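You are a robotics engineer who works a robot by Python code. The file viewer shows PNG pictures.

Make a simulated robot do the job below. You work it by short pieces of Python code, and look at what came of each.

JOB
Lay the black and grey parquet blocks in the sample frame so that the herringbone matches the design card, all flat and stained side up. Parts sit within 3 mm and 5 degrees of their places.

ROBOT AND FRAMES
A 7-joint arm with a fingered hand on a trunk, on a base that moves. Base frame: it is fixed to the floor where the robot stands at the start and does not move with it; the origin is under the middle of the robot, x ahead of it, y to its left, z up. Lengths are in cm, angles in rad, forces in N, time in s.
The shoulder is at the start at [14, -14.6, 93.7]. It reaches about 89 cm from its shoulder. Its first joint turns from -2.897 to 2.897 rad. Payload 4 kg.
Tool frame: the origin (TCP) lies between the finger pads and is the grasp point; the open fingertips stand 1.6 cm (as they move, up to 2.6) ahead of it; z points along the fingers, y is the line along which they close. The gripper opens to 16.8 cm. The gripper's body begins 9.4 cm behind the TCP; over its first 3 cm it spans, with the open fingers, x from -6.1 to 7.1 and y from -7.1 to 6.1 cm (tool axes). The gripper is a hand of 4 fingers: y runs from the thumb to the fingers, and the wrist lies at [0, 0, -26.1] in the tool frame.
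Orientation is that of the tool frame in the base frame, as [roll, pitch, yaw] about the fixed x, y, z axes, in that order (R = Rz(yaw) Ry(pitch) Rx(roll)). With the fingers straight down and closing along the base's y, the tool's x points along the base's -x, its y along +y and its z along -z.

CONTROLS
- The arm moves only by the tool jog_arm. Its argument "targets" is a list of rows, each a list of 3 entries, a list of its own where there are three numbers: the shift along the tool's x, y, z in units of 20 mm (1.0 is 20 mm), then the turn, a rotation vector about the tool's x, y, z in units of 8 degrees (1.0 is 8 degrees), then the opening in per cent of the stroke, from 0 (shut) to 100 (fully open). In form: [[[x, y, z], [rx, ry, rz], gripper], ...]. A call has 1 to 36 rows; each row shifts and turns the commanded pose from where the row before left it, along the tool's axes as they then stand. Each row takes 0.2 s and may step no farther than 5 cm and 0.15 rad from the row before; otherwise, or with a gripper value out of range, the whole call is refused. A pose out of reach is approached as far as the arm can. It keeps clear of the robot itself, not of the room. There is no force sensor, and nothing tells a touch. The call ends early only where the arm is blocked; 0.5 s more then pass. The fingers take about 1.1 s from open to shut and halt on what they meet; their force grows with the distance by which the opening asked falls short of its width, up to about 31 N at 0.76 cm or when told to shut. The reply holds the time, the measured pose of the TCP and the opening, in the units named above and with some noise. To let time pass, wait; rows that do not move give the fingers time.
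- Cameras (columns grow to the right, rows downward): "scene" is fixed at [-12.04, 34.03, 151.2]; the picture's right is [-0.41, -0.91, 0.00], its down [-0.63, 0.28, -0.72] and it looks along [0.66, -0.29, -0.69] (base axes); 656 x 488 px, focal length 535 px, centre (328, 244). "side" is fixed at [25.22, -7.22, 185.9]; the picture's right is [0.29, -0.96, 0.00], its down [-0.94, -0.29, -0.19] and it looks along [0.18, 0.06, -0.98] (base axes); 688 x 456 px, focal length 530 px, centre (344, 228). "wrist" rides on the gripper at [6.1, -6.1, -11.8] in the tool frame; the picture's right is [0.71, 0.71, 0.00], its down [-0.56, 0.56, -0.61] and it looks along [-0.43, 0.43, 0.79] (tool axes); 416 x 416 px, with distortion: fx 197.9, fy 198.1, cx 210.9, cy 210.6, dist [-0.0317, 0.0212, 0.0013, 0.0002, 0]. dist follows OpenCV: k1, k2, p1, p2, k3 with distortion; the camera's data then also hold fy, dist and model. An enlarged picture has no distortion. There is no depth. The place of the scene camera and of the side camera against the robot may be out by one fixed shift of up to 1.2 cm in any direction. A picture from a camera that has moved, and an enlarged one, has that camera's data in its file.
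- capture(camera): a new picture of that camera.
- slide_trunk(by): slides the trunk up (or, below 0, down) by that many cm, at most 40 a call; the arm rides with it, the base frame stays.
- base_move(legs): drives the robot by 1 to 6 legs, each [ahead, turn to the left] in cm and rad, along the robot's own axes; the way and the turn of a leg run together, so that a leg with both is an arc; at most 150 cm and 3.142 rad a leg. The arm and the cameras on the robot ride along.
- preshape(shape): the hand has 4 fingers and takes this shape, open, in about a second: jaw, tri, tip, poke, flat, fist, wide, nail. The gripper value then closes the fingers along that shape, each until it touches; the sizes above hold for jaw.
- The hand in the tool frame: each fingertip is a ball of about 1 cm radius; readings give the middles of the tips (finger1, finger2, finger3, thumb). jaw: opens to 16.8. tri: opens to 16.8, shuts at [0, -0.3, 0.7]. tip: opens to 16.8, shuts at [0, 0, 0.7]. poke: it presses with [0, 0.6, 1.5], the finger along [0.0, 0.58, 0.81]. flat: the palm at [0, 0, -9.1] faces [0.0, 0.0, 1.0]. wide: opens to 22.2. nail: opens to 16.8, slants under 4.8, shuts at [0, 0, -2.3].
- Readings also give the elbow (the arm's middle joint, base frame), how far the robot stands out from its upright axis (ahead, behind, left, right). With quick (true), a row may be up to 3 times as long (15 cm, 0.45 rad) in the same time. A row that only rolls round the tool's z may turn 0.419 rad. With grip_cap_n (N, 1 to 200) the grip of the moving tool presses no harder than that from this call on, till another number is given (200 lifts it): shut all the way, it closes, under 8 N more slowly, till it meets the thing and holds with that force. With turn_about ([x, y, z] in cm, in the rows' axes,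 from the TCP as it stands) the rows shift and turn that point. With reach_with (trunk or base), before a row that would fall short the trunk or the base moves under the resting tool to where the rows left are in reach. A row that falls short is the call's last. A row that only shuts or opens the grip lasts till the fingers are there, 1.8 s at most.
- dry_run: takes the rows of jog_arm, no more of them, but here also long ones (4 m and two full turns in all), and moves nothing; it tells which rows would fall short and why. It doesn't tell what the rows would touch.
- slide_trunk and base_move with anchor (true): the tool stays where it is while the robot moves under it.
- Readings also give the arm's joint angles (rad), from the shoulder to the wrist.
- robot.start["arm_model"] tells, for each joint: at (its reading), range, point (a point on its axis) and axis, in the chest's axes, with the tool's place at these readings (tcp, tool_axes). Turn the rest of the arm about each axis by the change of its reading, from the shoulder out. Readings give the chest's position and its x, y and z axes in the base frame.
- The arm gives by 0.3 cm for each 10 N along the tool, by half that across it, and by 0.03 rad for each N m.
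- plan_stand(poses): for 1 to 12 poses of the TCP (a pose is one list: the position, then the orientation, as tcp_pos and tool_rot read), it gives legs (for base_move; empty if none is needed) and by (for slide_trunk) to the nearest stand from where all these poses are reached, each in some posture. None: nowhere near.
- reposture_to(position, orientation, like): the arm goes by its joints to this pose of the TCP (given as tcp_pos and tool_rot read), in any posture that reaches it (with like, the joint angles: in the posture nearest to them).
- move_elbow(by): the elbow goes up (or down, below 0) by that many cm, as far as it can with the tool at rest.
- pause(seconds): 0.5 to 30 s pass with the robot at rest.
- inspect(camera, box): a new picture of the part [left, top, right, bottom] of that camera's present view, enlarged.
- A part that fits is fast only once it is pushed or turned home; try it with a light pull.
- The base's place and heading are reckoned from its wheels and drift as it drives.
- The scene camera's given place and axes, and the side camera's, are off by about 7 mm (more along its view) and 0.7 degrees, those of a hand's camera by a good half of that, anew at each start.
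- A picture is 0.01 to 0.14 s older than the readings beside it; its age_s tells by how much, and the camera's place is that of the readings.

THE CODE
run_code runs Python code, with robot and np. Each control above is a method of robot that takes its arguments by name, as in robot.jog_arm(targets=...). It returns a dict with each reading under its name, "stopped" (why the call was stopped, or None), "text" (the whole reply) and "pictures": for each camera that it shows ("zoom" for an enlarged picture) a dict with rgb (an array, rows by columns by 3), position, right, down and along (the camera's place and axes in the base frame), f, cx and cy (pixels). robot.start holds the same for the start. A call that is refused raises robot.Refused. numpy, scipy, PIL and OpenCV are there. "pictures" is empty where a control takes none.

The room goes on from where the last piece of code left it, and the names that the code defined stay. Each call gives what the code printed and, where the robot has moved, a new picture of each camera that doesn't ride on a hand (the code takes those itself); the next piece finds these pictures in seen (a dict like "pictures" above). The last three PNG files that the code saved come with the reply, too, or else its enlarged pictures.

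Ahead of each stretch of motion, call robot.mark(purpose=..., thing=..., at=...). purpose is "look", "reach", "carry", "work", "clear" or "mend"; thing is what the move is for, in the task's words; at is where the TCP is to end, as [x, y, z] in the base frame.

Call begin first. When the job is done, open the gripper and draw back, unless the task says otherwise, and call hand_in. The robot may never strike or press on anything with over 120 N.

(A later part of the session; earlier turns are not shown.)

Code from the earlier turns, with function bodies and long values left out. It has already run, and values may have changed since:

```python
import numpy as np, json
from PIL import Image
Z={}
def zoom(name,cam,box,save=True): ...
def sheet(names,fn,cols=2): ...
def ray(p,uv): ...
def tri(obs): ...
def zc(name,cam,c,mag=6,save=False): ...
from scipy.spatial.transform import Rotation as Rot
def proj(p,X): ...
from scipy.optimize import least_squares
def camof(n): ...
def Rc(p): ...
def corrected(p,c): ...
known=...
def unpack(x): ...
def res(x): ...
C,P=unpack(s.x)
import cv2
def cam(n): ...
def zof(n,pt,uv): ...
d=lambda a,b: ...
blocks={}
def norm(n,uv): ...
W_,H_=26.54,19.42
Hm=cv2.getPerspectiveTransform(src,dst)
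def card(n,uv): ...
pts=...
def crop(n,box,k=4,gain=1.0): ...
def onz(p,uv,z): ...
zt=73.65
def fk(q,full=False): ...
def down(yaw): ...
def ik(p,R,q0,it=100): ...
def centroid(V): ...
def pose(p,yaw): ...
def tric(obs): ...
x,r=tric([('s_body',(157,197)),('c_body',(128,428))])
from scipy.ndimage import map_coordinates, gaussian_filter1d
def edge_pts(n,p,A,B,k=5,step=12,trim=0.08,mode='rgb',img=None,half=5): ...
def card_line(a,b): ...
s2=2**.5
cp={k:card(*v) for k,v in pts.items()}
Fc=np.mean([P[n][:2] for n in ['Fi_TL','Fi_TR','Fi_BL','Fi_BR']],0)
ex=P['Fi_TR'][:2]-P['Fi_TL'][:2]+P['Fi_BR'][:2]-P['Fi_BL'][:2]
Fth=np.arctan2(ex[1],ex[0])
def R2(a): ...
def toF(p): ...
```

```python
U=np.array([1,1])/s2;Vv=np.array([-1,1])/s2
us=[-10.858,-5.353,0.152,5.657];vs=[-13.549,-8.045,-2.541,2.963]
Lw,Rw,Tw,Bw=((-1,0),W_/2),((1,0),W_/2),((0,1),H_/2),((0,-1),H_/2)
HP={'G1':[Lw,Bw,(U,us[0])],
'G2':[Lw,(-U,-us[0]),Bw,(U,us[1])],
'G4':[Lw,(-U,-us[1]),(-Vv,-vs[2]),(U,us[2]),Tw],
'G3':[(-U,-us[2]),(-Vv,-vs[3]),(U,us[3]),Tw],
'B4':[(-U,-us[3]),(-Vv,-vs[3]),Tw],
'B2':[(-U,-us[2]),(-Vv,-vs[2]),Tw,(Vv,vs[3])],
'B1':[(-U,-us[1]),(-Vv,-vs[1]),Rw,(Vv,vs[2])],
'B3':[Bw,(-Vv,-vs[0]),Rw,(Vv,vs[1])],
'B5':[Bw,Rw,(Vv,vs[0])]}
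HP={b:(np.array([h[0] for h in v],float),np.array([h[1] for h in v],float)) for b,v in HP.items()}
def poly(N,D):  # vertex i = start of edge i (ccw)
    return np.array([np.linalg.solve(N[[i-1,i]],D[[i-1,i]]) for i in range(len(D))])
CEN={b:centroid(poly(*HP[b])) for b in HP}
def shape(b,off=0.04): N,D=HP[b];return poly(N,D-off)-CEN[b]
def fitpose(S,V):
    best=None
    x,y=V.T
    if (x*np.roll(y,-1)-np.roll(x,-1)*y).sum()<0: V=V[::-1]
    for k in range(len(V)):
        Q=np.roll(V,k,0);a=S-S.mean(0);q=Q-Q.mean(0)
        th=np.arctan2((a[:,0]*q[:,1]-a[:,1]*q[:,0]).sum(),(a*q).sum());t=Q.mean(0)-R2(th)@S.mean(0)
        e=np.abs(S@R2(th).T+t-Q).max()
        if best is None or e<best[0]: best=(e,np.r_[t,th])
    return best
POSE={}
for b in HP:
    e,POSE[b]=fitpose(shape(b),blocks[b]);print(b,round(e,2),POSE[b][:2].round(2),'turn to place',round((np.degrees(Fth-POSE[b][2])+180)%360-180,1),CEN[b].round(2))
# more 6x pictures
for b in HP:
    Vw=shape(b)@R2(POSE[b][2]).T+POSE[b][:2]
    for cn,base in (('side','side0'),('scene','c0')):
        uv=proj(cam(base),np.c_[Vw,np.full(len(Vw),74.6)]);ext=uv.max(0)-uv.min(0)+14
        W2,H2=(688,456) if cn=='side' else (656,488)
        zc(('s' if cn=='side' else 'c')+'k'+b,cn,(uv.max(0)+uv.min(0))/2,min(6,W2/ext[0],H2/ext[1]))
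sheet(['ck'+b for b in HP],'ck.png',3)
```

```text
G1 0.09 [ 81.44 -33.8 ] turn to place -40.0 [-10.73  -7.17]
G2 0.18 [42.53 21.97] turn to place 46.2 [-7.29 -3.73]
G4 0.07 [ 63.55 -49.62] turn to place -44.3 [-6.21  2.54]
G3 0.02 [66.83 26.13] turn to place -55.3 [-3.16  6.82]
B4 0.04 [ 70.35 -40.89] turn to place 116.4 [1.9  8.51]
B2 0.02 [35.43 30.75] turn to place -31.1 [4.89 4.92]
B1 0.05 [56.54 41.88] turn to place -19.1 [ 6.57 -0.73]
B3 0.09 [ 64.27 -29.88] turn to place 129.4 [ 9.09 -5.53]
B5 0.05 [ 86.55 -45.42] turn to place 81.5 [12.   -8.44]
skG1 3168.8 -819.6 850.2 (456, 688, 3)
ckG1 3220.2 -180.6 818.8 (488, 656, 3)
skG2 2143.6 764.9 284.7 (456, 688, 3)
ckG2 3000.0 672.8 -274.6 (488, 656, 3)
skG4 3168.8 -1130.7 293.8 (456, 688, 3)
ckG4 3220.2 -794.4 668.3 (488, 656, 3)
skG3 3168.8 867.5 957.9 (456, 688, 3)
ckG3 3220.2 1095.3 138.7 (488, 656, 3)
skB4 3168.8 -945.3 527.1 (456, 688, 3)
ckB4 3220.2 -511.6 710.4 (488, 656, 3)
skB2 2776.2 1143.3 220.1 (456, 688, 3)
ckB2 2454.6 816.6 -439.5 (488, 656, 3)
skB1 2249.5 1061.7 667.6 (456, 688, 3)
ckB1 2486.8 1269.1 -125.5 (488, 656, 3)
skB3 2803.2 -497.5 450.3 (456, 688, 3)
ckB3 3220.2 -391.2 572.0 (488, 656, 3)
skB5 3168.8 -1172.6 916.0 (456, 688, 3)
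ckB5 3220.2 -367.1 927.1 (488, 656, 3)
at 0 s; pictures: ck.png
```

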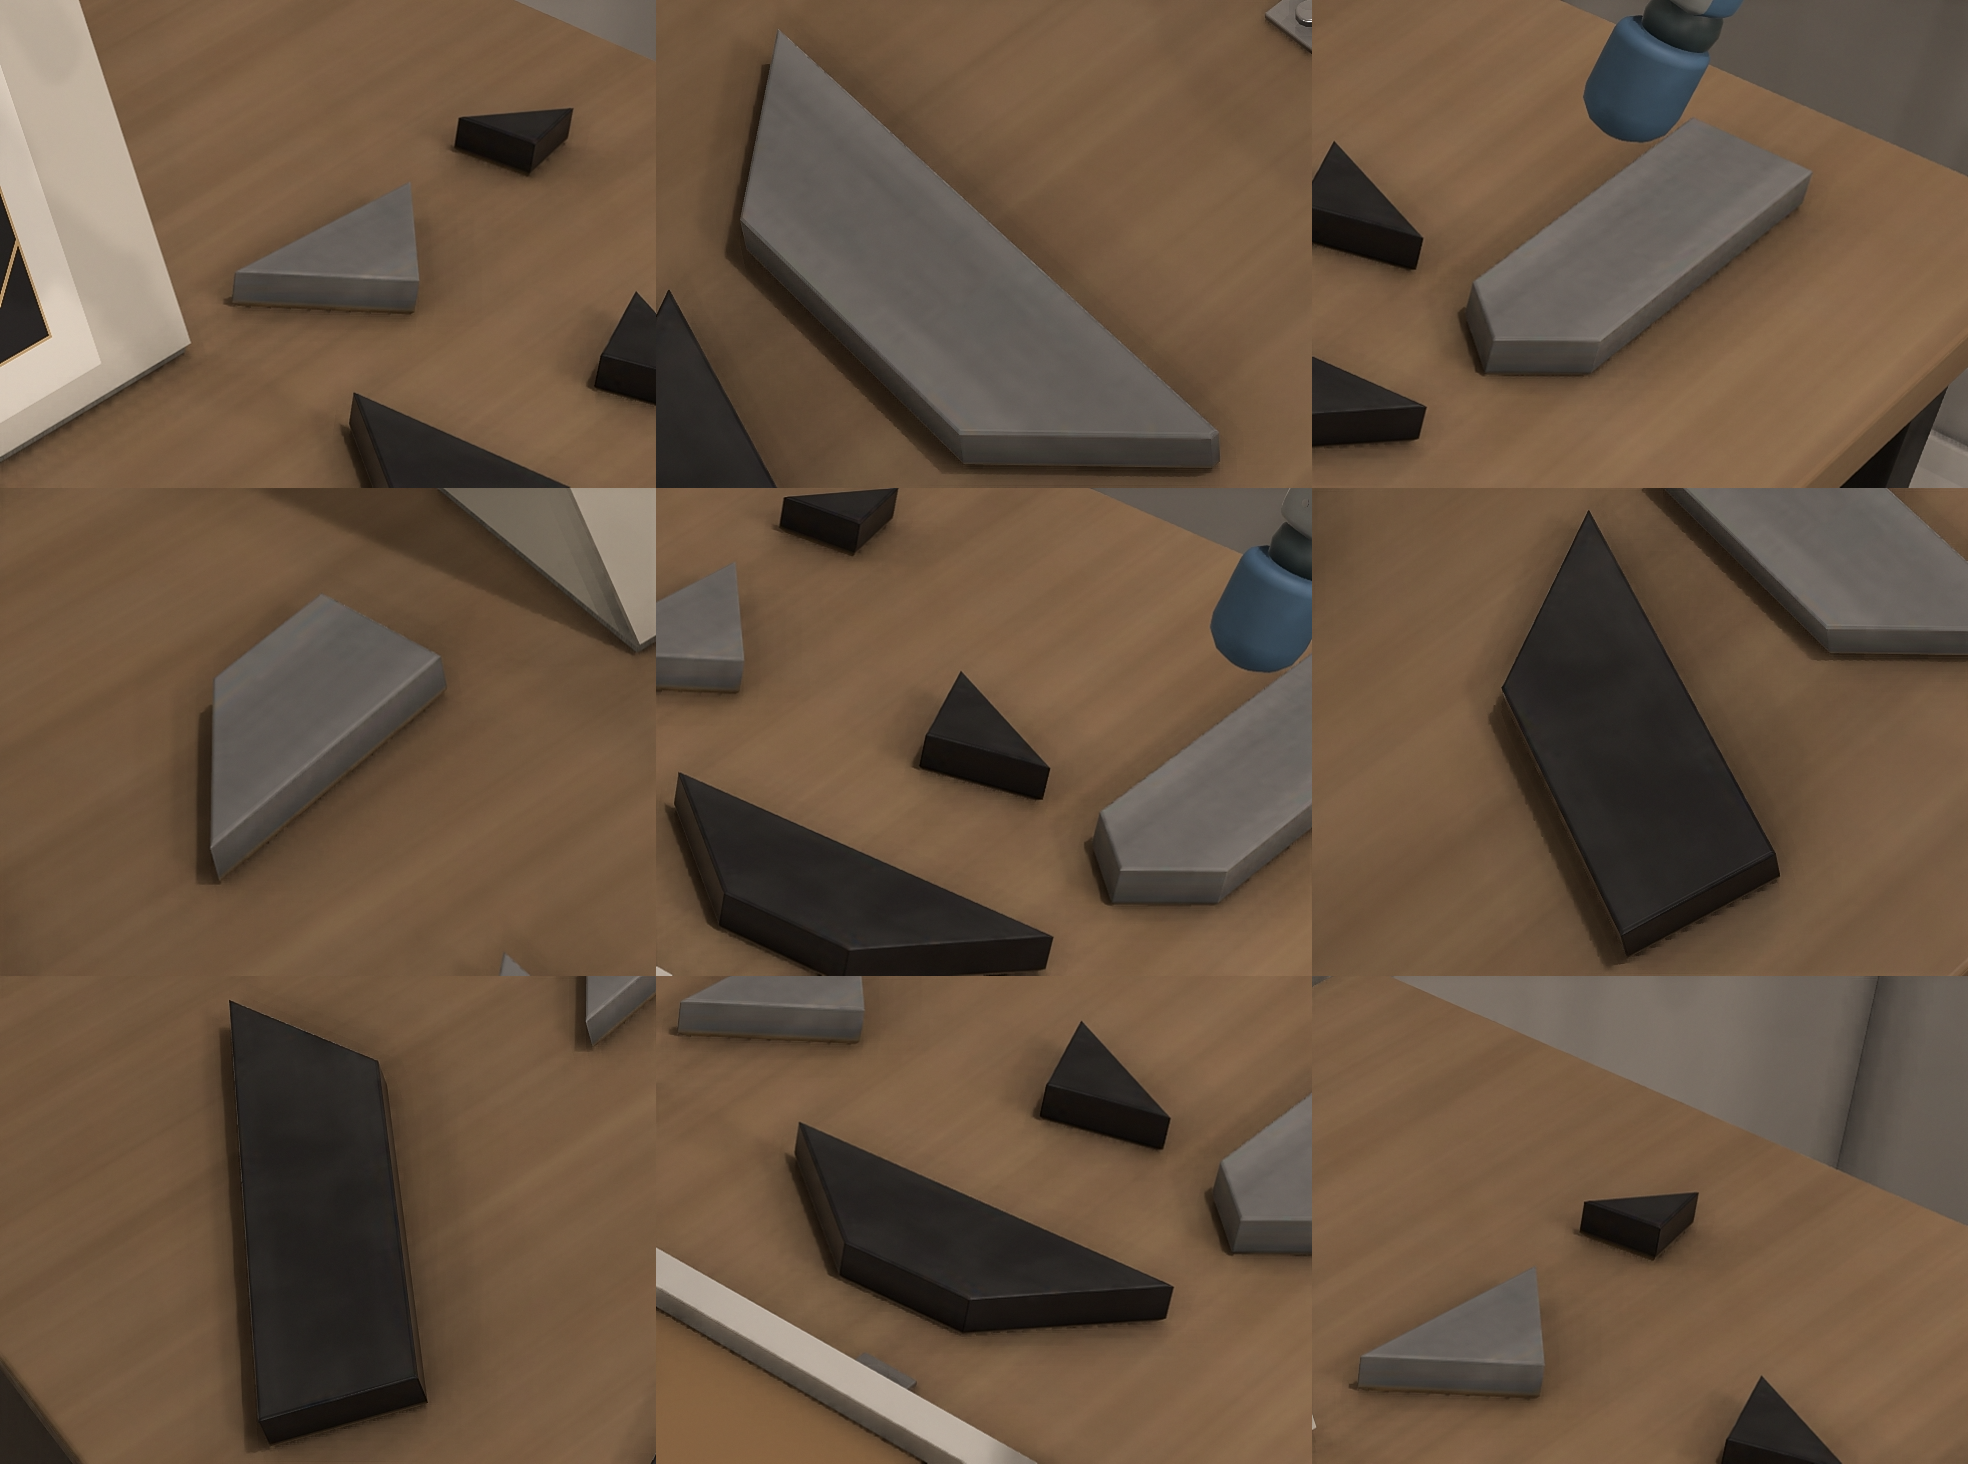

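```python
CH=0.08
def prism_edges(N,D,T,thick,cpos,ch=CH):
    """silhouette edges. N,D half planes in object frame (origin at top face), T=(R,t). returns list of (A,B,kind,i)"""
    R,t=T;c=R.T@(cpos-t);V=poly(N,D);Vi=poly(N,D-ch);out=[];m=len(D)
    for i in range(m):
        h=N[i]@c[:2]-D[i]
        if h>0: A,B,z,k=V[i],V[(i+1)%m],-thick,'near'
        elif c[2]>-h: A,B,z,k=V[i],V[(i+1)%m],-ch,'far'
        else: A,B,z,k=Vi[i],Vi[(i+1)%m],0,'far'
        out.append((R@np.r_[A,z]+t,R@np.r_[B,z]+t,k,i))
    return out
def T2(ps,z): return Rot.from_euler('z',ps[2]).as_matrix(),np.array([ps[0],ps[1],z])
HB={b:(HP[b][0],HP[b][1]-HP[b][0]@CEN[b]) for b in HP}
NF=np.array([[-1,0],[0,-1],[1,0],[0,1.]])
def frame_edges(T,W,H,rw,dep,cpos,bev=0.03):
    R,t=T;c=R.T@(cpos-t);out=[]
    Din=np.array([W/2,H/2,W/2,H/2]);Vi=poly(NF,Din);Vo=poly(NF,Din+rw)
    for i in range(4):
        j=(i+1)%4;h=NF[i]@c[:2]
        if h>Din[i]: out.append((R@np.r_[Vi[i],-bev]+t,R@np.r_[Vi[j],-bev]+t,'in_top',i))
        else: out.append((R@np.r_[Vi[i],-dep]+t,R@np.r_[Vi[j],-dep]+t,'in_bot',i))
        if h>Din[i]+rw: out.append((R@np.r_[Vo[i],-dep]+t,R@np.r_[Vo[j],-dep]+t,'out_bot',i))
        else: out.append((R@np.r_[Vo[i],-bev]+t,R@np.r_[Vo[j],-bev]+t,'out_top',i))
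    return out
def line_res(p,A,B,Q):
    a=A-p['position'];b=B-p['position'];n=np.cross(a,b)
    l=np.array([n@p['right'],n@p['down'],n@p['along']]);l/=np.hypot(l[0],l[1])
    return (Q[:,0]-p['cx'])*l[0]+(Q[:,1]-p['cy'])*l[1]+p['f']*l[2]
BN=list(HP)
def unp(x):
    M=dict(C={'side':x[0:6],'scene':x[6:12],'wrist':x[12:18]},zb=x[18],th=x[19],zf=x[20],dep=x[21],F=x[22:25],W=x[25],H=x[26],rw=x[27],pose={},off={})
    k=28
    for b in BN:
        M['pose'][b]=x[k:k+3];M['off'][b]=x[k+3];k+=4
    return M
xe=np.concatenate([C['side'],C['scene'],C['wrist'],[75.14,1.5,75.19,.9],Fc,[Fth,W_,H_,1.8]]+[np.r_[POSE[b],0.04] for b in BN])
fimgs=['sF1','sF2','sF3','sF4','cF1','cF2','cF3','cF4','wF1','wF2','wF3','wF4']
def edges_of(M,obj,p):
    if obj=='F': return frame_edges(T2(M['F'],M['zf']),M['W'],M['H'],M['rw'],M['dep'],p['position'])
    return prism_edges(HB[obj][0],HB[obj][1]-M['off'][obj],T2(M['pose'][obj],M['zb']),M['th'],p['position'])
items=[('F',n) for n in fimgs]+[(b,c+'k'+b) for b in BN for c in 'sc']+[('B3','wF4')]
def collect(M,k):
    E=[]
    for obj,n in items:
        p=corrected(Z[n],M['C'][camof(n)]);L=[]
        for j,(A,B,kind,i) in enumerate(edges_of(M,obj,p)):
            if kind=='near' and obj[0]=='B': continue
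            Q=edge_pts(n,p,A,B,k=k,mode='chroma' if (obj[0]=='G' or kind.endswith('bot')) else 'rgb')
            if len(Q): L.append((j,Q,kind))
        E.append((obj,n,L))
    return E
def eres(x,E):
    M=unp(x);r=[]
    for obj,n,L in E:
        p=corrected(Z[n],M['C'][camof(n)]);ed=edges_of(M,obj,p)
        for j,Q,kind in L:
            r.append(line_res(p,ed[j][0],ed[j][1],Q)/(1.0 if kind=='far' or kind.endswith('top') else 2.5))
    for im,uv,X in known: r.append((proj(corrected(Z[im],M['C'][camof(im)]),X)[0]-uv)/4.0)
    for k in ('side','scene'): r+=[M['C'][k][:3]/0.9,M['C'][k][3:]/0.009]
    r+=[M['C']['wrist'][:3]/0.3,M['C']['wrist'][3:]/0.005]
    return np.concatenate(r)
for k in (5,3):
    E=collect(unp(xe),k)
    s=least_squares(eres,xe,args=(E,),loss='soft_l1',f_scale=0.7,x_scale='jac');xe=s.x
M=unp(xe);print(len(s.fun),np.median(np.abs(s.fun)))
for k in M: print(k,M[k] if not isinstance(M[k],dict) else {a:np.round(v,4) for a,v in M[k].items()})
for obj,n,L in E:
    p=corrected(Z[n],M['C'][camof(n)]);ed=edges_of(M,obj,p)
    print(obj,n,[(ed[j][3],kind,len(Q),float(np.median(line_res(p,ed[j][0],ed[j][1],Q)).round(1))) for j,Q,kind in L])
```

```text
1980 0.09872101810269954
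C {'side': array([ 0.1132,  0.2714,  0.5078,  0.0074, -0.0105,  0.0025]), 'scene': array([0.0236, 0.993 , 0.1263, 0.0052, 0.0085, 0.0048]), 'wrist': array([-1.023e-01, -3.333e-01, -5.537e-01, -4.000e-04,  1.500e-03,
       -8.000e-04])}
zb 75.17886268785482
th 1.536987538559828
zf 75.14120778795383
dep 0.9619683452765768
F [53.82558666 -8.38027369 -1.20910294]
W 26.68651905156909
H 19.629322051596862
rw 1.798989519577883
pose {'G1': array([ 81.7475, -33.9187,  -0.514 ]), 'G2': array([42.5948, 22.2841, -2.0174]), 'G4': array([ 63.6717, -49.789 ,  -0.4382]), 'G3': array([67.1329, 26.4193, -0.2452]), 'B4': array([ 78.155 , -45.0929,   3.0373]), 'B2': array([35.4895, 31.1301, -0.669 ]), 'B1': array([35.2391, 35.6122, -0.8751]), 'B3': array([118.8714, -26.238 ,   2.8157]), 'B5': array([ 125.7108, -223.2371,   -2.6317])}
off {'G1': np.float64(0.0343), 'G2': np.float64(-0.0054), 'G4': np.float64(-0.0156), 'G3': np.float64(0.0166), 'B4': np.float64(3.313), 'B2': np.float64(0.0181), 'B1': np.float64(-8.5912), 'B3': np.float64(20.908), 'B5': np.float64(85.7908)}
F sF1 [(0, 'in_bot', 20, -0.7), (0, 'out_top', 23, 0.0), (3, 'in_bot', 32, 0.3), (3, 'out_top', 35, -0.1)]
F sF2 [(2, 'in_bot', 21, -1.4), (2, 'out_top', 25, 0.1), (3, 'in_bot', 34, 0.2), (3, 'out_top', 37, -0.1)]
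F sF3 [(1, 'in_top', 33, -0.1), (1, 'out_bot', 37, -0.3), (2, 'in_bot', 20, -1.5), (2, 'out_top', 24, 0.1)]
F sF4 [(0, 'in_bot', 22, -0.7), (0, 'out_top', 26, 0.1), (1, 'in_top', 32, 0.1), (1, 'out_bot', 31, -0.5)]
F cF1 [(0, 'in_top', 33, 0.1), (0, 'out_bot', 29, -0.3), (3, 'in_bot', 30, 0.5), (3, 'out_top', 27, 0.0)]
F cF2 [(2, 'in_bot', 28, -1.4), (2, 'out_top', 28, 0.2), (3, 'in_bot', 28, 0.4), (3, 'out_top', 27, -0.0)]
F cF3 [(1, 'in_top', 27, 0.1), (1, 'out_bot', 23, -0.5), (2, 'in_bot', 30, -1.4), (2, 'out_top', 35, 0.2)]
F cF4 [(0, 'in_top', 29, 0.1), (0, 'out_bot', 29, -0.2), (1, 'in_top', 27, 0.2), (1, 'out_bot', 30, -0.6)]
F wF1 [(1, 'in_top', 12, -0.0), (1, 'out_bot', 13, -0.3), (2, 'in_top', 21, -0.1), (2, 'out_bot', 17, 1.0)]
F wF2 [(0, 'in_bot', 21, 0.2), (0, 'out_top', 21, -0.0), (1, 'in_top', 20, 0.1), (1, 'out_bot', 24, -0.5), (3, 'in_bot', 2, 0.2)]
F wF3 [(0, 'in_bot', 18, 0.2), (0, 'out_top', 16, -0.0), (3, 'in_bot', 19, 0.1), (3, 'out_top', 19, -0.0)]
F wF4 [(2, 'in_top', 22, -0.1), (2, 'out_bot', 15, 0.8), (3, 'in_bot', 10, 0.1), (3, 'out_top', 13, -0.0)]
G1 skG1 [(0, 'near', 15, 0.2), (1, 'near', 14, 0.1), (2, 'far', 21, -0.0)]
G1 ckG1 [(0, 'near', 13, -0.3), (1, 'far', 7, -0.0), (2, 'far', 14, 0.0)]
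G2 skG2 [(0, 'far', 11, -0.0), (1, 'far', 14, 0.4), (2, 'far', 11, -0.1), (3, 'near', 28, 0.4)]
G2 ckG2 [(0, 'far', 14, -0.1), (1, 'near', 22, -0.0), (2, 'near', 19, -0.3), (3, 'far', 43, -0.0)]
G4 skG4 [(0, 'near', 9, -0.1), (1, 'near', 32, -0.3), (2, 'far', 11, 0.1), (3, 'far', 32, -0.0), (4, 'near', 1, 1.5)]
G4 ckG4 [(0, 'near', 8, 1.2), (1, 'near', 20, 0.3), (2, 'far', 10, -0.0), (3, 'far', 20, 0.1), (4, 'near', 1, 1.8)]
G3 skG3 [(0, 'near', 20, 0.0), (1, 'near', 10, 0.5), (2, 'far', 10, 0.0), (3, 'far', 15, 0.0)]
G3 ckG3 [(0, 'near', 21, -0.2), (1, 'far', 10, -0.1), (2, 'far', 10, -0.1), (3, 'far', 12, 0.0)]
B4 skB4 []
B4 ckB4 []
B2 skB2 [(2, 'far', 14, -0.0), (3, 'far', 19, 0.0)]
B2 ckB2 [(1, 'far', 28, -0.0), (2, 'far', 14, 0.0)]
B1 skB1 [(3, 'far', 30, 0.1)]
B1 ckB1 [(2, 'far', 12, 0.0), (3, 'far', 32, -0.1)]
B3 skB3 [(3, 'far', 30, 0.0)]
B3 ckB3 [(3, 'far', 30, -0.0)]
B5 skB5 [(2, 'far', 13, -0.1)]
B5 ckB5 [(2, 'far', 10, 0.1)]
B3 wF4 [(0, 'far', 10, -0.0), (3, 'far', 19, 0.0)]
at 0 s; pictures: none, as the robot has not moved
```

```python
def design(dp):
    w,u0,v0,Wp,Hp,e=dp
    us=[u0-2*w,u0-w,u0,u0+w];vs=[v0-3*w,v0-2*w,v0-w,v0]
    Lw,Rw,Tw,Bw=((-1,0),Wp/2),((1,0),Wp/2),((0,1),Hp/2),((0,-1),Hp/2)
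    H={'G1':[Lw,Bw,(U,us[0])],'G2':[Lw,(-U,-us[0]),Bw,(U,us[1])],'G4':[Lw,(-U,-us[1]),(-Vv,-vs[2]),(U,us[2]),Tw],
    'G3':[(-U,-us[2]),(-Vv,-vs[3]),(U,us[3]),Tw],'B4':[(-U,-us[3]),(-Vv,-vs[3]),Tw],'B2':[(-U,-us[2]),(-Vv,-vs[2]),Tw,(Vv,vs[3])],
    'B1':[(-U,-us[1]),(-Vv,-vs[1]),Rw,(Vv,vs[2])],'B3':[Bw,(-Vv,-vs[0]),Rw,(Vv,vs[1])],'B5':[Bw,Rw,(Vv,vs[0])]}
    return {b:(HP[b][0],np.array([h[1] for h in v])-e-HP[b][0]@CEN[b]) for b,v in H.items()}
def unp(x):
    M=dict(C={'side':x[0:6],'scene':x[6:12],'wrist':x[12:18]},zb=x[18],th=x[19],zf=x[20],dep=x[21],F=x[22:25],W=x[25],H=x[26],rw=x[27],dp=x[28:34],pose={})
    M['HB']=design(M['dp'])
    for i,b in enumerate(BN): M['pose'][b]=x[34+3*i:37+3*i]
    return M
def edges_of(M,obj,p):
    if obj=='F': return frame_edges(T2(M['F'],M['zf']),M['W'],M['H'],M['rw'],M['dep'],p['position'])
    return prism_edges(*M['HB'][obj],T2(M['pose'][obj],M['zb']),M['th'],p['position'])
def collect(M,k):
    E=[]
    for obj,n in items:
        p=corrected(Z[n],M['C'][camof(n)]);L=[]
        for j,(A,B,kind,i) in enumerate(edges_of(M,obj,p)):
            Q=edge_pts(n,p,A,B,k=k,mode='chroma' if (obj[0]=='G' or kind.endswith('bot')) else 'rgb')
            if len(Q): L.append((j,Q,kind))
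        E.append((obj,n,L))
    return E
def eres(x,E):
    M=unp(x);r=[]
    for obj,n,L in E:
        p=corrected(Z[n],M['C'][camof(n)]);ed=edges_of(M,obj,p)
        for j,Q,kind in L:
            r.append(line_res(p,ed[j][0],ed[j][1],Q)/(1.0 if kind=='far' or kind.endswith('top') else (5 if obj[0]!='G' else 2)))
    for im,uv,X in known: r.append((proj(corrected(Z[im],M['C'][camof(im)]),X)[0]-uv)/4.0)
    for k in ('side','scene'): r+=[M['C'][k][:3]/0.9,M['C'][k][3:]/0.009]
    r+=[M['C']['wrist'][:3]/0.3,M['C']['wrist'][3:]/0.005,(M['dp'][1:3]-[.152,2.963])/.03]
    return np.concatenate(r)
xe=np.concatenate([C['side'],C['scene'],C['wrist'],[75.14,1.5,75.19,.9],Fc,[Fth,W_,H_,1.8],[5.505,.152,2.963,W_,H_,.04]]+[POSE[b] for b in BN])
for k in (5,4,3):
    E=collect(unp(xe),k)
    s=least_squares(eres,xe,args=(E,),loss='soft_l1',f_scale=0.5,x_scale='jac');xe=s.x
M=unp(xe);print(len(s.fun),np.median(np.abs(s.fun)))
for k in M:
    if k!='HB': print(k,np.round(M[k],4) if not isinstance(M[k],dict) else {a:np.round(v,4).tolist() for a,v in M[k].items()})
for obj,n,L in E:
    p=corrected(Z[n],M['C'][camof(n)]);ed=edges_of(M,obj,p)
    if obj!='F': print(obj,n,[(ed[j][3],kind,len(Q),float(np.median(line_res(p,ed[j][0],ed[j][1],Q)).round(1))) for j,Q,kind in L])
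```

```text
2266 0.09467656247272487
C {'side': [0.4139, 0.2504, 1.4122, 0.0066, -0.0112, 0.0031], 'scene': [0.3666, 0.7305, 1.0747, 0.0049, 0.0087, 0.0052], 'wrist': [-0.0543, -0.2706, -0.3542, -0.0005, 0.0016, -0.0003]}
zb 75.5712
th 1.5222
zf 75.5393
dep 0.9482
F [53.6465 -8.5519 -1.2096]
W 26.3669
H 19.3914
rw 1.7797
dp [ 5.5046  0.167   2.9783 26.3775 19.3908  0.0309]
pose {'G1': [81.164, -33.7481, -0.5149], 'G2': [42.6187, 21.7789, -2.0177], 'G4': [63.3305, -49.4199, -0.4386], 'G3': [66.7942, 25.8294, -0.2478], 'B4': [70.1396, -40.7882, 3.0385], 'B2': [35.5281, 30.4888, -0.6691], 'B1': [56.5346, 41.5271, -0.876], 'B3': [64.0234, -29.801, 2.8155], 'B5': [86.1839, -45.2921, -2.6311]}
G1 skG1 [(0, 'near', 15, -0.2), (1, 'near', 14, -0.1), (2, 'far', 21, -0.1)]
G1 ckG1 [(0, 'near', 13, -0.7), (1, 'far', 7, -0.2), (2, 'far', 14, 0.0)]
G2 skG2 [(0, 'far', 11, 0.1), (1, 'far', 14, 0.7), (2, 'far', 11, 0.3), (3, 'near', 28, 0.3)]
G2 ckG2 [(0, 'far', 14, 0.0), (1, 'near', 22, 0.1), (2, 'near', 19, -0.1), (3, 'far', 43, 0.1)]
G4 skG4 [(0, 'near', 9, -0.1), (1, 'near', 32, 0.3), (2, 'far', 11, 0.1), (3, 'far', 32, 0.1)]
G4 ckG4 [(0, 'near', 8, 1.2), (1, 'near', 20, 0.8), (2, 'far', 10, -0.0), (3, 'far', 20, 0.1), (4, 'near', 1, 0.5)]
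G3 skG3 [(0, 'near', 20, -0.4), (1, 'near', 10, 0.1), (2, 'far', 10, -0.3), (3, 'far', 15, -0.0)]
G3 ckG3 [(0, 'near', 21, -0.7), (1, 'far', 10, -0.1), (2, 'far', 10, -0.3), (3, 'far', 12, -0.1)]
B4 skB4 [(0, 'far', 10, -0.1), (1, 'near', 10, 0.6), (2, 'far', 13, 0.0)]
B4 ckB4 [(0, 'far', 5, 0.4), (1, 'near', 9, 2.4), (2, 'far', 10, 0.0)]
B2 skB2 [(0, 'near', 10, -0.5), (1, 'near', 28, 0.4), (2, 'far', 14, 0.0), (3, 'far', 19, -0.3)]
B2 ckB2 [(0, 'near', 13, -0.5), (1, 'far', 28, -0.2), (2, 'far', 14, -0.1), (3, 'near', 3, 0.1)]
B1 skB1 [(0, 'near', 8, -1.4), (1, 'near', 21, -0.2), (2, 'near', 10, 0.8), (3, 'far', 29, 0.1)]
B1 ckB1 [(0, 'near', 12, -1.0), (1, 'near', 23, -0.6), (2, 'far', 12, -0.1), (3, 'far', 30, -0.3)]
B3 skB3 [(0, 'near', 13, 0.6), (1, 'near', 9, -0.1), (2, 'near', 14, -0.2), (3, 'far', 28, -0.0)]
B3 ckB3 [(0, 'near', 10, 1.9), (1, 'near', 10, 2.0), (2, 'near', 15, 1.9), (3, 'far', 29, 0.1)]
B5 skB5 [(0, 'near', 7, 2.3), (1, 'near', 7, 1.3), (2, 'far', 11, 0.1)]
B5 ckB5 [(0, 'near', 6, 2.7), (1, 'near', 4, 0.7), (2, 'far', 8, -0.0)]
B3 wF4 [(0, 'far', 9, -0.1), (1, 'near', 6, 0.9), (2, 'near', 10, 0.2), (3, 'far', 19, 0.0)]
at 0 s; pictures: none, as the robot has not moved
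```

```python
C=M['C'];Fc=M['F'][:2].copy();Fth=M['F'][2];POSE={b:M['pose'][b].copy() for b in BN};HB=M['HB']
print([Z[n]['position'] for n in ['w0','wF1','wF2','wF3','wF4']])
def rows_between(poses,grips):
    rows=[]
    for (p0,R0_),(p1,R1),g in zip(poses[:-1],poses[1:],grips):
        rows.append([(R0_.T@(p1-p0)/2).tolist(),(Rot.from_matrix(R0_.T@R1).as_rotvec()/np.radians(8)).tolist(),float(g)])
    return rows
def FR(p,al): # frame coords -> pose in robot coords for the candidate stand
    q=R2(-np.pi/2)@(np.array(p[:2])-ST)
    return np.array([q[0],q[1],p[2]]),down(np.radians(al-180))
ST=np.array([-1.5,-38.3])
p_start=np.array(robot.start['tcp_pos'])
def dry(wps):
    poses=[(p_start,down(0))];al0=180
    for p,al in wps:
        n=max(1,int(np.ceil(abs(al-al0)/80)));p0=poses[-1][0];p1=FR(p,al)[0]
        for i in range(1,n+1): poses.append((p0+(p1-p0)*i/n,down(np.radians(al0+(al-al0)*i/n-180))))
        al0=al
    r=robot.dry_run(targets=rows_between(poses,[50]*len(poses)));return r
for b in ['B5','B1','G3','G1']:
    c=toF(POSE[b][:2]);print(b,c.round(1))
    r=dry([((c[0],c[1],83),135),((c[0],c[1],76),135),((c[0],c[1],83),135),((*CEN[b],83),135),((*CEN[b],77),135)]);print(r['text'])
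print(r.keys())
```

```text
[array([ 32.39, -35.94, 117.36]), array([ 32.39, -35.94, 117.36]), array([ 32.39, -35.94, 117.36]), array([ 32.39, -35.94, 117.36]), array([ 32.39, -35.94, 117.36])]
B5 [45.9 17.5]
every row is in reach
fingertips at the last pose, as now bent (base frame): [[23.3, -6.9, 76.3], [36.5, -6.9, 76.3], [36.5, -20.1, 76.3], [23.3, -20.1, 76.3]]
B1 [-45.8  20.4]
every row is in reach
fingertips at the last pose, as now bent (base frame): [[31.0, -1.5, 76.3], [44.2, -1.5, 76.3], [44.2, -14.7, 76.3], [31.0, -14.7, 76.3]]
G3 [-27.5  24.4]
every row is in reach
fingertips at the last pose, as now bent (base frame): [[38.6, 8.2, 76.3], [51.7, 8.2, 76.3], [51.7, -4.9, 76.3], [38.6, -4.9, 76.3]]
G1 [33.3 16.8]
every row is in reach
fingertips at the last pose, as now bent (base frame): [[24.6, 15.8, 76.3], [37.8, 15.8, 76.3], [37.8, 2.6, 76.3], [24.6, 2.6, 76.3]]
dict_keys(['stopped', 'text', 'every row is in reach', 'fingertips at the last pose, as now bent (base frame)', 'pictures'])
at 0 s; pictures: scene, side
```

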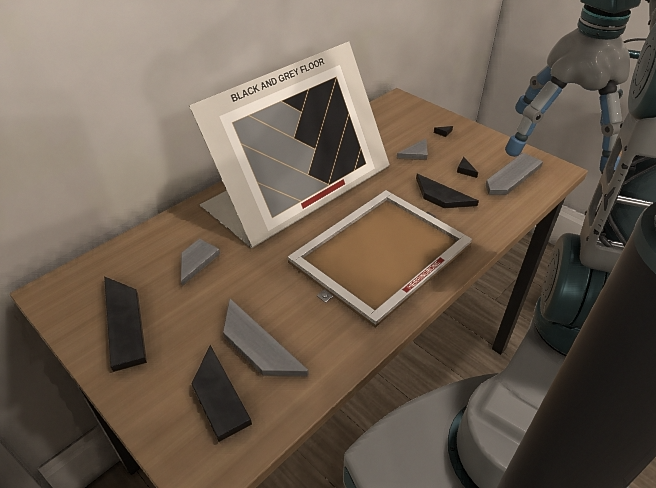

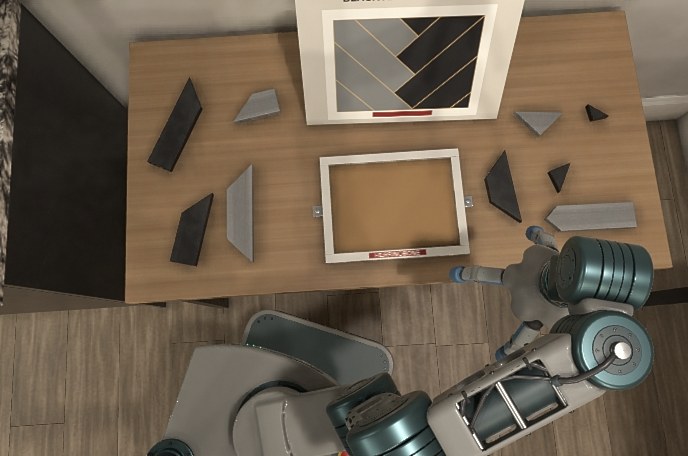

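```python
for ST in [np.array(v) for v in [(-1.2,-39.5),(-1.2,-41),(-1.2,-42.5),(-3,-40),(1,-40)]]:
    for b in ['B5','B1']:
        c=toF(POSE[b][:2])
        r=dry([((c[0],c[1],83),135),((c[0],c[1],76),135)]);print(ST,b,np.linalg.norm(c-ST-[0,6]).round(1),r['text'].split('\n')[0][:250])
print(toF(np.array([0.,0.])),np.degrees(-Fth))
```

```text
[ -1.2 -39.5] B5 69.4 every row is in reach
[ -1.2 -39.5] B1 70.0 every row is in reach
[ -1.2 -41. ] B5 70.5 every row is in reach
[ -1.2 -41. ] B1 71.1 every row is in reach
[ -1.2 -42.5] B5 71.6 every row is in reach
[ -1.2 -42.5] B1 72.3 would fall short: row 1, 2 (row 1: the arm can't take that pose from this posture; short by 1.0 cm and 0.0 rad; no clear posture reaches the last pose from here; it does with the base 10.0 cm ahead and 0.0 to the left; it does with the tool turned by
[ -3 -40] B5 71.0 every row is in reach
[ -3 -40] B1 69.2 every row is in reach
[  1 -40] B5 68.3 every row is in reach
[  1 -40] B1 71.8 every row is in reach
[-26.9592574  -47.16222943] 69.30395097760196
at 0 s; pictures: scene, side
```

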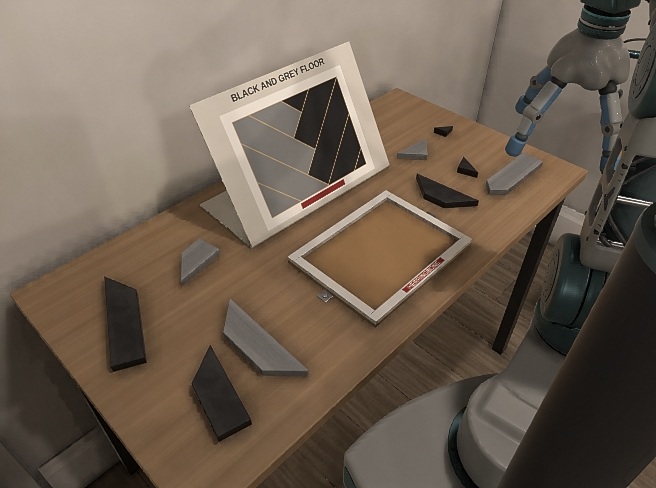

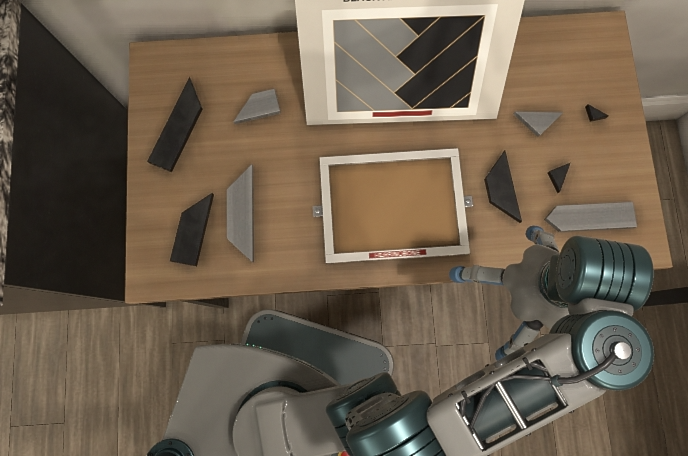

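```python
def fromF(p): p=np.array(p,float);q=p.copy();q[...,:2]=p[...,:2]@R2(Fth).T+Fc;return q
robot.mark(purpose='reach',thing='grey corner block',at=fromF([28.3,-0.8,105.5]).round(1).tolist())
r=robot.base_move(legs=[[0,-1.2096],[17.5,0],[12.5,np.pi/2]])
print(r['text']);print(toF(np.array(r['robot x, y, heading'][:2])))
```

```text
time: 8.3
tcp_pos: [63.36, -35.27, 105.45]
tool_rot: [3.141, -0.001, -2.775]
opening: 16.8
shape: jaw
fingertips: [[9.3, 0.06, 0.71], [-0.07, 9.19, 0.74], [-9.29, 0.06, 0.62], [-0.07, -9.31, 0.73]]
joint angles: [1.073, -0.314, -0.042, 1.614, -0.902, 1.571, -1.428]
elbow: [37.34, -30.7, 128.05]
trunk travel left (down, up): [-50.0, 9.0]
robot x, y, heading: [16.57, -21.18, 0.364]
stands out: [49.0, 25.9, 26.7, 40.3]
chest position: [16.85, -21.36, 101.62]
chest axes: [[0.9334, 0.3588, -0.0003], [-0.3588, 0.9334, 0.0001], [0.0003, 0.0, 1.0]]
[ -1.29002734 -39.14674893]
at 8 s; pictures: scene, side
```

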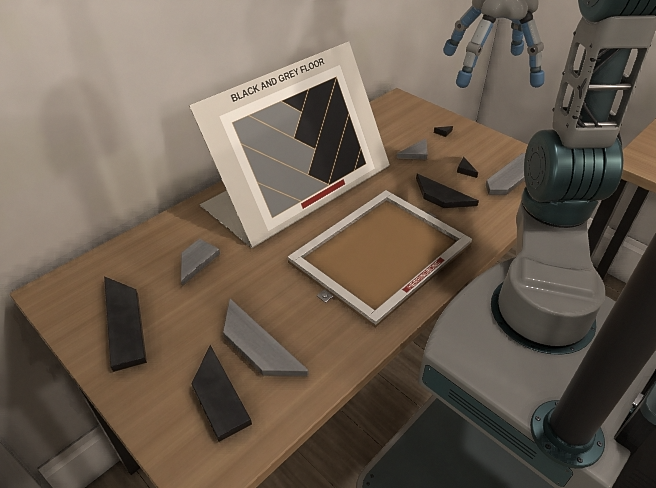

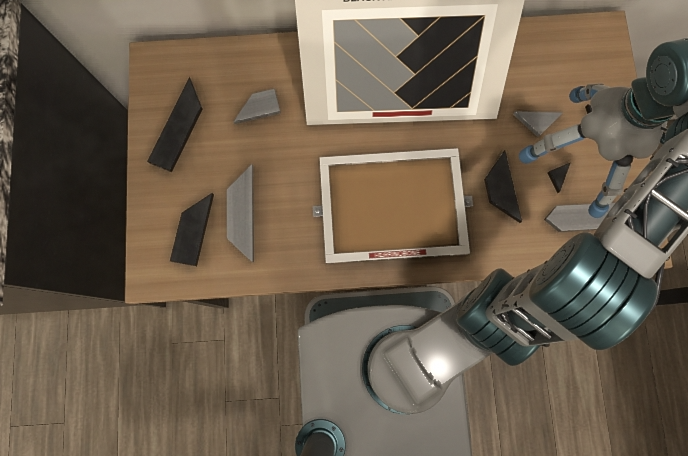

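```python
cur=r
w=robot.capture(camera='wrist');print(w['text']);Z['w1']=w['pictures']['wrist']
Image.fromarray(Z['w1']['rgb']).resize((832,832),Image.LANCZOS).save('w1.png')
def pose_of(r): return np.array(r['tcp_pos']),Rot.from_euler('xyz',r['tool_rot']).as_matrix()
p1,R1=pose_of(cur);tips1=p1+np.array(cur['fingertips'])@R1.T
zc('c_h1','scene',(495,55),5.5,True)
zc('s_h1','side',(570,150),3,True)
print(proj(cam('c_h1'),tips1),proj(cam('s_h1'),tips1))
```

```text
taken
c_h1 2933.9 -590.4 1283.1 (488, 656, 3)
s_h1 1589.0 -335.5 462.0 (456, 688, 3)
[[549.48774894 384.20683253]
 [153.10386263 384.13716301]
 [ 81.80307076 213.9115813 ]
 [442.13474894 214.49001925]] [[426.62735563 401.43192382]
 [223.50619652 240.40848082]
 [370.29607596  63.87871147]
 [575.03418392 215.53920867]]
at 8 s; pictures: w1.png, c_h1.png, s_h1.png
```

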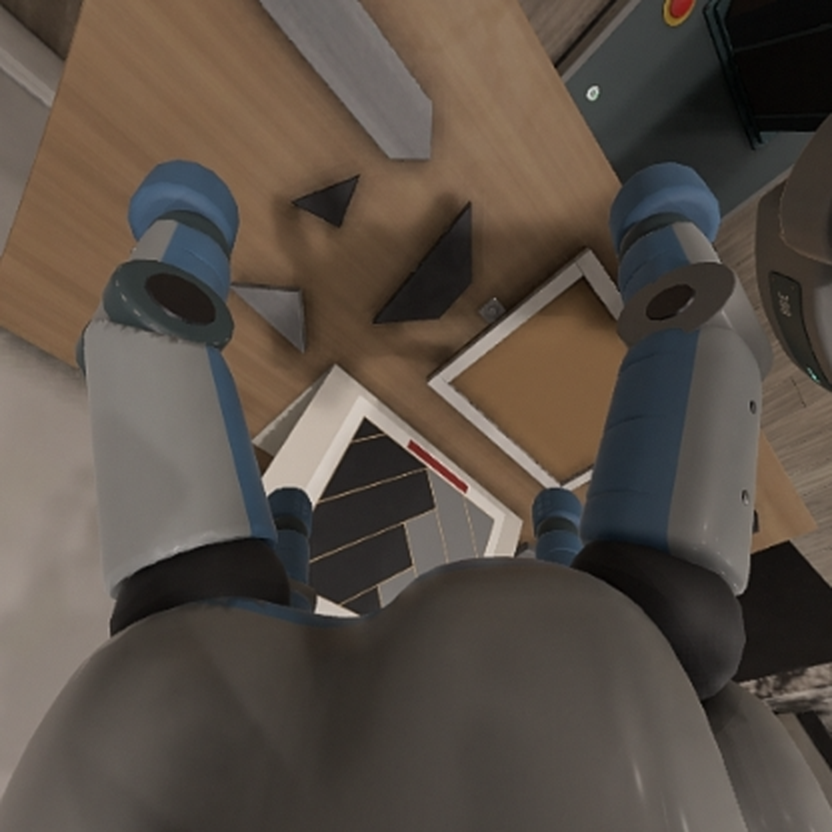

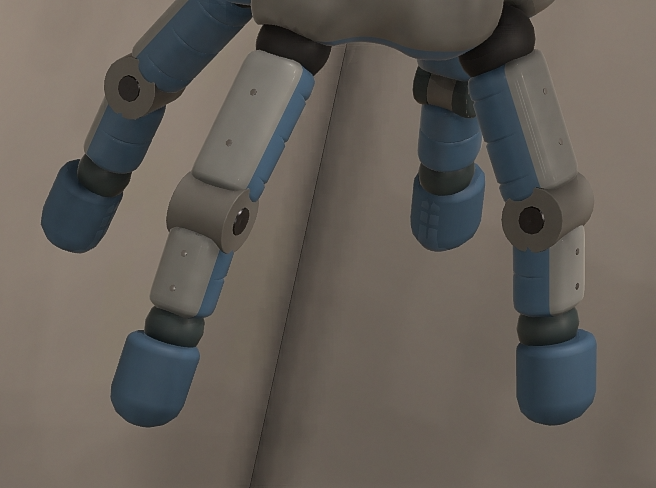

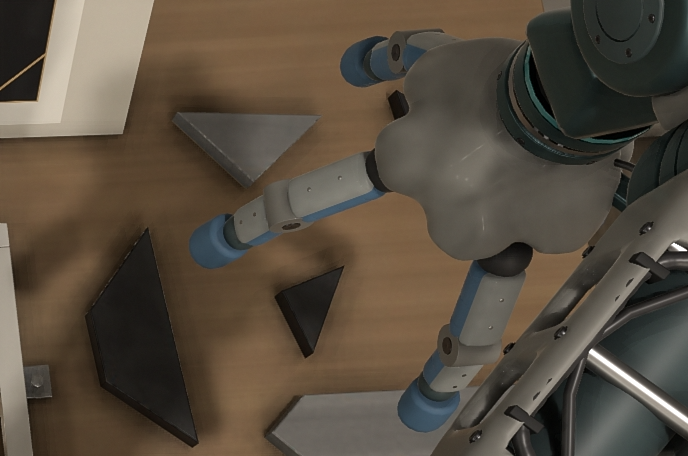

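```python
import time
TH=1.5;DEP=0.9
NOMW=None
def tool_of(p):  # tool pose from a wrist picture's nominal camera pose
    R=Rc(p)@RCW.T;return p['position']-R@PCW,R
p0_,R0_=pose_of(robot.start);w0=robot.start['pictures']['wrist']
PCW=R0_.T@(w0['position']-p0_);RCW=R0_.T@Rc(w0);print(PCW,RCW)
STN={}
def station(name,rd,boxes=None,size=120):
    if boxes is None: boxes=[(x,y) for y in (0,105,210) for x in (38,148,258)]
    ns=[]
    for i,(x,y) in enumerate(boxes):
        n=f'w{name}_{i}';Z[n]=robot.inspect(camera='wrist',box=[x,y,x+size,y+size])['pictures']['zoom'];ns.append(n)
    STN[name]=dict(tiles=ns,tips=np.array(rd['fingertips']),tool=tool_of(Z[ns[0]]),rd=rd)
    return STN[name]
def seg_dist(o,X,a,b):
    # min distance between rays o->X (n) and segment a-b (sampled)
    S=a+(b-a)*np.linspace(0,1,8)[:,None];d=X-o;L=np.linalg.norm(d,axis=1);d=d/L[:,None]
    t=np.clip((S-o)@d.T,0,L);return np.linalg.norm(o+t[...,None]*d[None]-S[:,None],axis=2).min(0)
def hand_hides(o,X,tool,tips):
    p,R=tool;h=np.zeros(len(X),bool)
    for t in tips:
        e=np.r_[t[:2]/np.linalg.norm(t[:2]),0];base=e*3.8+[0,0,-9.6]
        ch=t-base;L=np.linalg.norm(ch);bow=np.sqrt(max(6.1**2-(L/2)**2,0.2))
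        out=np.cross(np.cross(ch,e),ch);out/=np.linalg.norm(out);mid=(base+t)/2+out*bow*0.8
        h|=seg_dist(o,X,p+R@t,p+R@mid)<1.55;h|=seg_dist(o,X,p+R@mid,p+R@base)<1.6
    d=(X-o)@R;h|=(d[:,2]/np.linalg.norm(d,axis=1))<0.42
    return h
def prism_hides(o,X,N,D,T,thick,grow=0.05):
    R,t=T;o_=R.T@(o-t);d=(X-o)@R
    N3=np.r_[np.c_[N,np.zeros(len(N))],[[0,0,1],[0,0,-1]]];D3=np.r_[D,0,thick]+grow
    den=d@N3.T;num=D3-N3@o_
    with np.errstate(divide='ignore',invalid='ignore'): tt=num/den
    tin=np.where(den<0,tt,-1e9).max(1);tout=np.where(den>0,tt,1e9).min(1)
    return (tin<tout)&(tin<1-0.25/np.linalg.norm(d,axis=1))&(tout>0)
def rim_prisms(M):
    W,H,rw=M['W'],M['H'],M['rw'];T=T2(M['F'],M['zf'])
    return [(NF,np.array(D),T,M['dep']) for D in ([W/2+rw,H/2,-W/2,H/2],[-W/2,H/2,W/2+rw,H/2],[W/2+rw,H/2+rw,W/2+rw,-H/2],[W/2+rw,-H/2,W/2+rw,H/2+rw])]
def lift(p,Q,A,B):  # points of segment AB seen at pixels Q
    d=p['along']+np.outer((Q[:,0]-p['cx'])/p['f'],p['right'])+np.outer((Q[:,1]-p['cy'])/p['f'],p['down'])
    e=B-A;w=A-p['position'];dd=(d*d).sum(1);de=d@e;dw=d@w
    s=(de*dw-dd*(e@w))/(dd*(e@e)-de**2);return A+s[:,None]*e
def grab(n,p,A,B,k,mode,occl,stn=None,step=14):
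    if min((A-p['position'])@p['along'],(B-p['position'])@p['along'])<2: return np.zeros((0,2))
    Q=edge_pts(n,p,A,B,k=k,mode=mode,step=step,trim=0.03)
    if not len(Q): return Q
    X=lift(p,Q,A,B);h=np.zeros(len(Q),bool)
    for o in occl: h|=prism_hides(p['position'],X,*o)
    if stn is not None: h|=hand_hides(p['position'],X,stn,stn_tips[0])
    return Q[~h]
stn_tips=[None]
def shift_cam(p,tool,d):  # apply a small correction d (world axes, about the TCP) to a wrist camera
    Rd=Rot.from_rotvec(d[3:]).as_matrix();q=dict(p);q['position']=tool[0]+Rd@(p['position']-tool[0])+d[:3]
    for k in ('right','down','along'): q[k]=Rd@p[k]
    return q
def overlay(names,cams,segs,ptsd,fn,cols=3,gain=1.3):
    ims=[]
    for n in names:
        im=np.clip(Z[n]['rgb']*gain,0,255).astype(np.uint8).copy();p=cams[n]
        for A,B in segs:
            if min((A-p['position'])@p['along'],(B-p['position'])@p['along'])<2: continue
            S=proj(p,A+(B-A)*np.linspace(0,1,int(np.linalg.norm(B-A)*4)+2)[:,None])
            for u,v in S:
                if 0<=u<im.shape[1] and 0<=v<im.shape[0]: im[int(v),int(u)]=(0,255,0)
        for u,v in ptsd.get(n,[]): cv2.circle(im,(int(u),int(v)),1,(255,0,0),-1)
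        ims.append(im)
    h,w=ims[0].shape[:2];S=np.zeros((h*((len(ims)+cols-1)//cols),w*cols,3),np.uint8)
    for k,i in enumerate(ims): S[k//cols*h:k//cols*h+h,k%cols*w:k%cols*w+w]=i
    Image.fromarray(S).save(fn)
t0=time.time();station('A',cur);print(time.time()-t0,STN['A']['tool'][0])
cams={n:cam(n) for n in STN['A']['tiles']};o=cams['wA_0']
segs=[e[:2] for ob in ['F']+BN for e in edges_of(M,ob,o)]
overlay(STN['A']['tiles'],cams,segs,{},'ov.png')
```

```text
[  6.02022939  -6.13258375 -11.83363658] [[ 7.07081301e-01 -5.57949563e-01 -4.34428727e-01]
 [ 7.07131918e-01  5.58513808e-01  4.33620546e-01]
 [ 6.96048877e-04 -6.13803399e-01  7.89458614e-01]]
7.42210841178894 [ 63.34230569 -35.44173802 105.46753386]
at 8 s; pictures: ov.png
```

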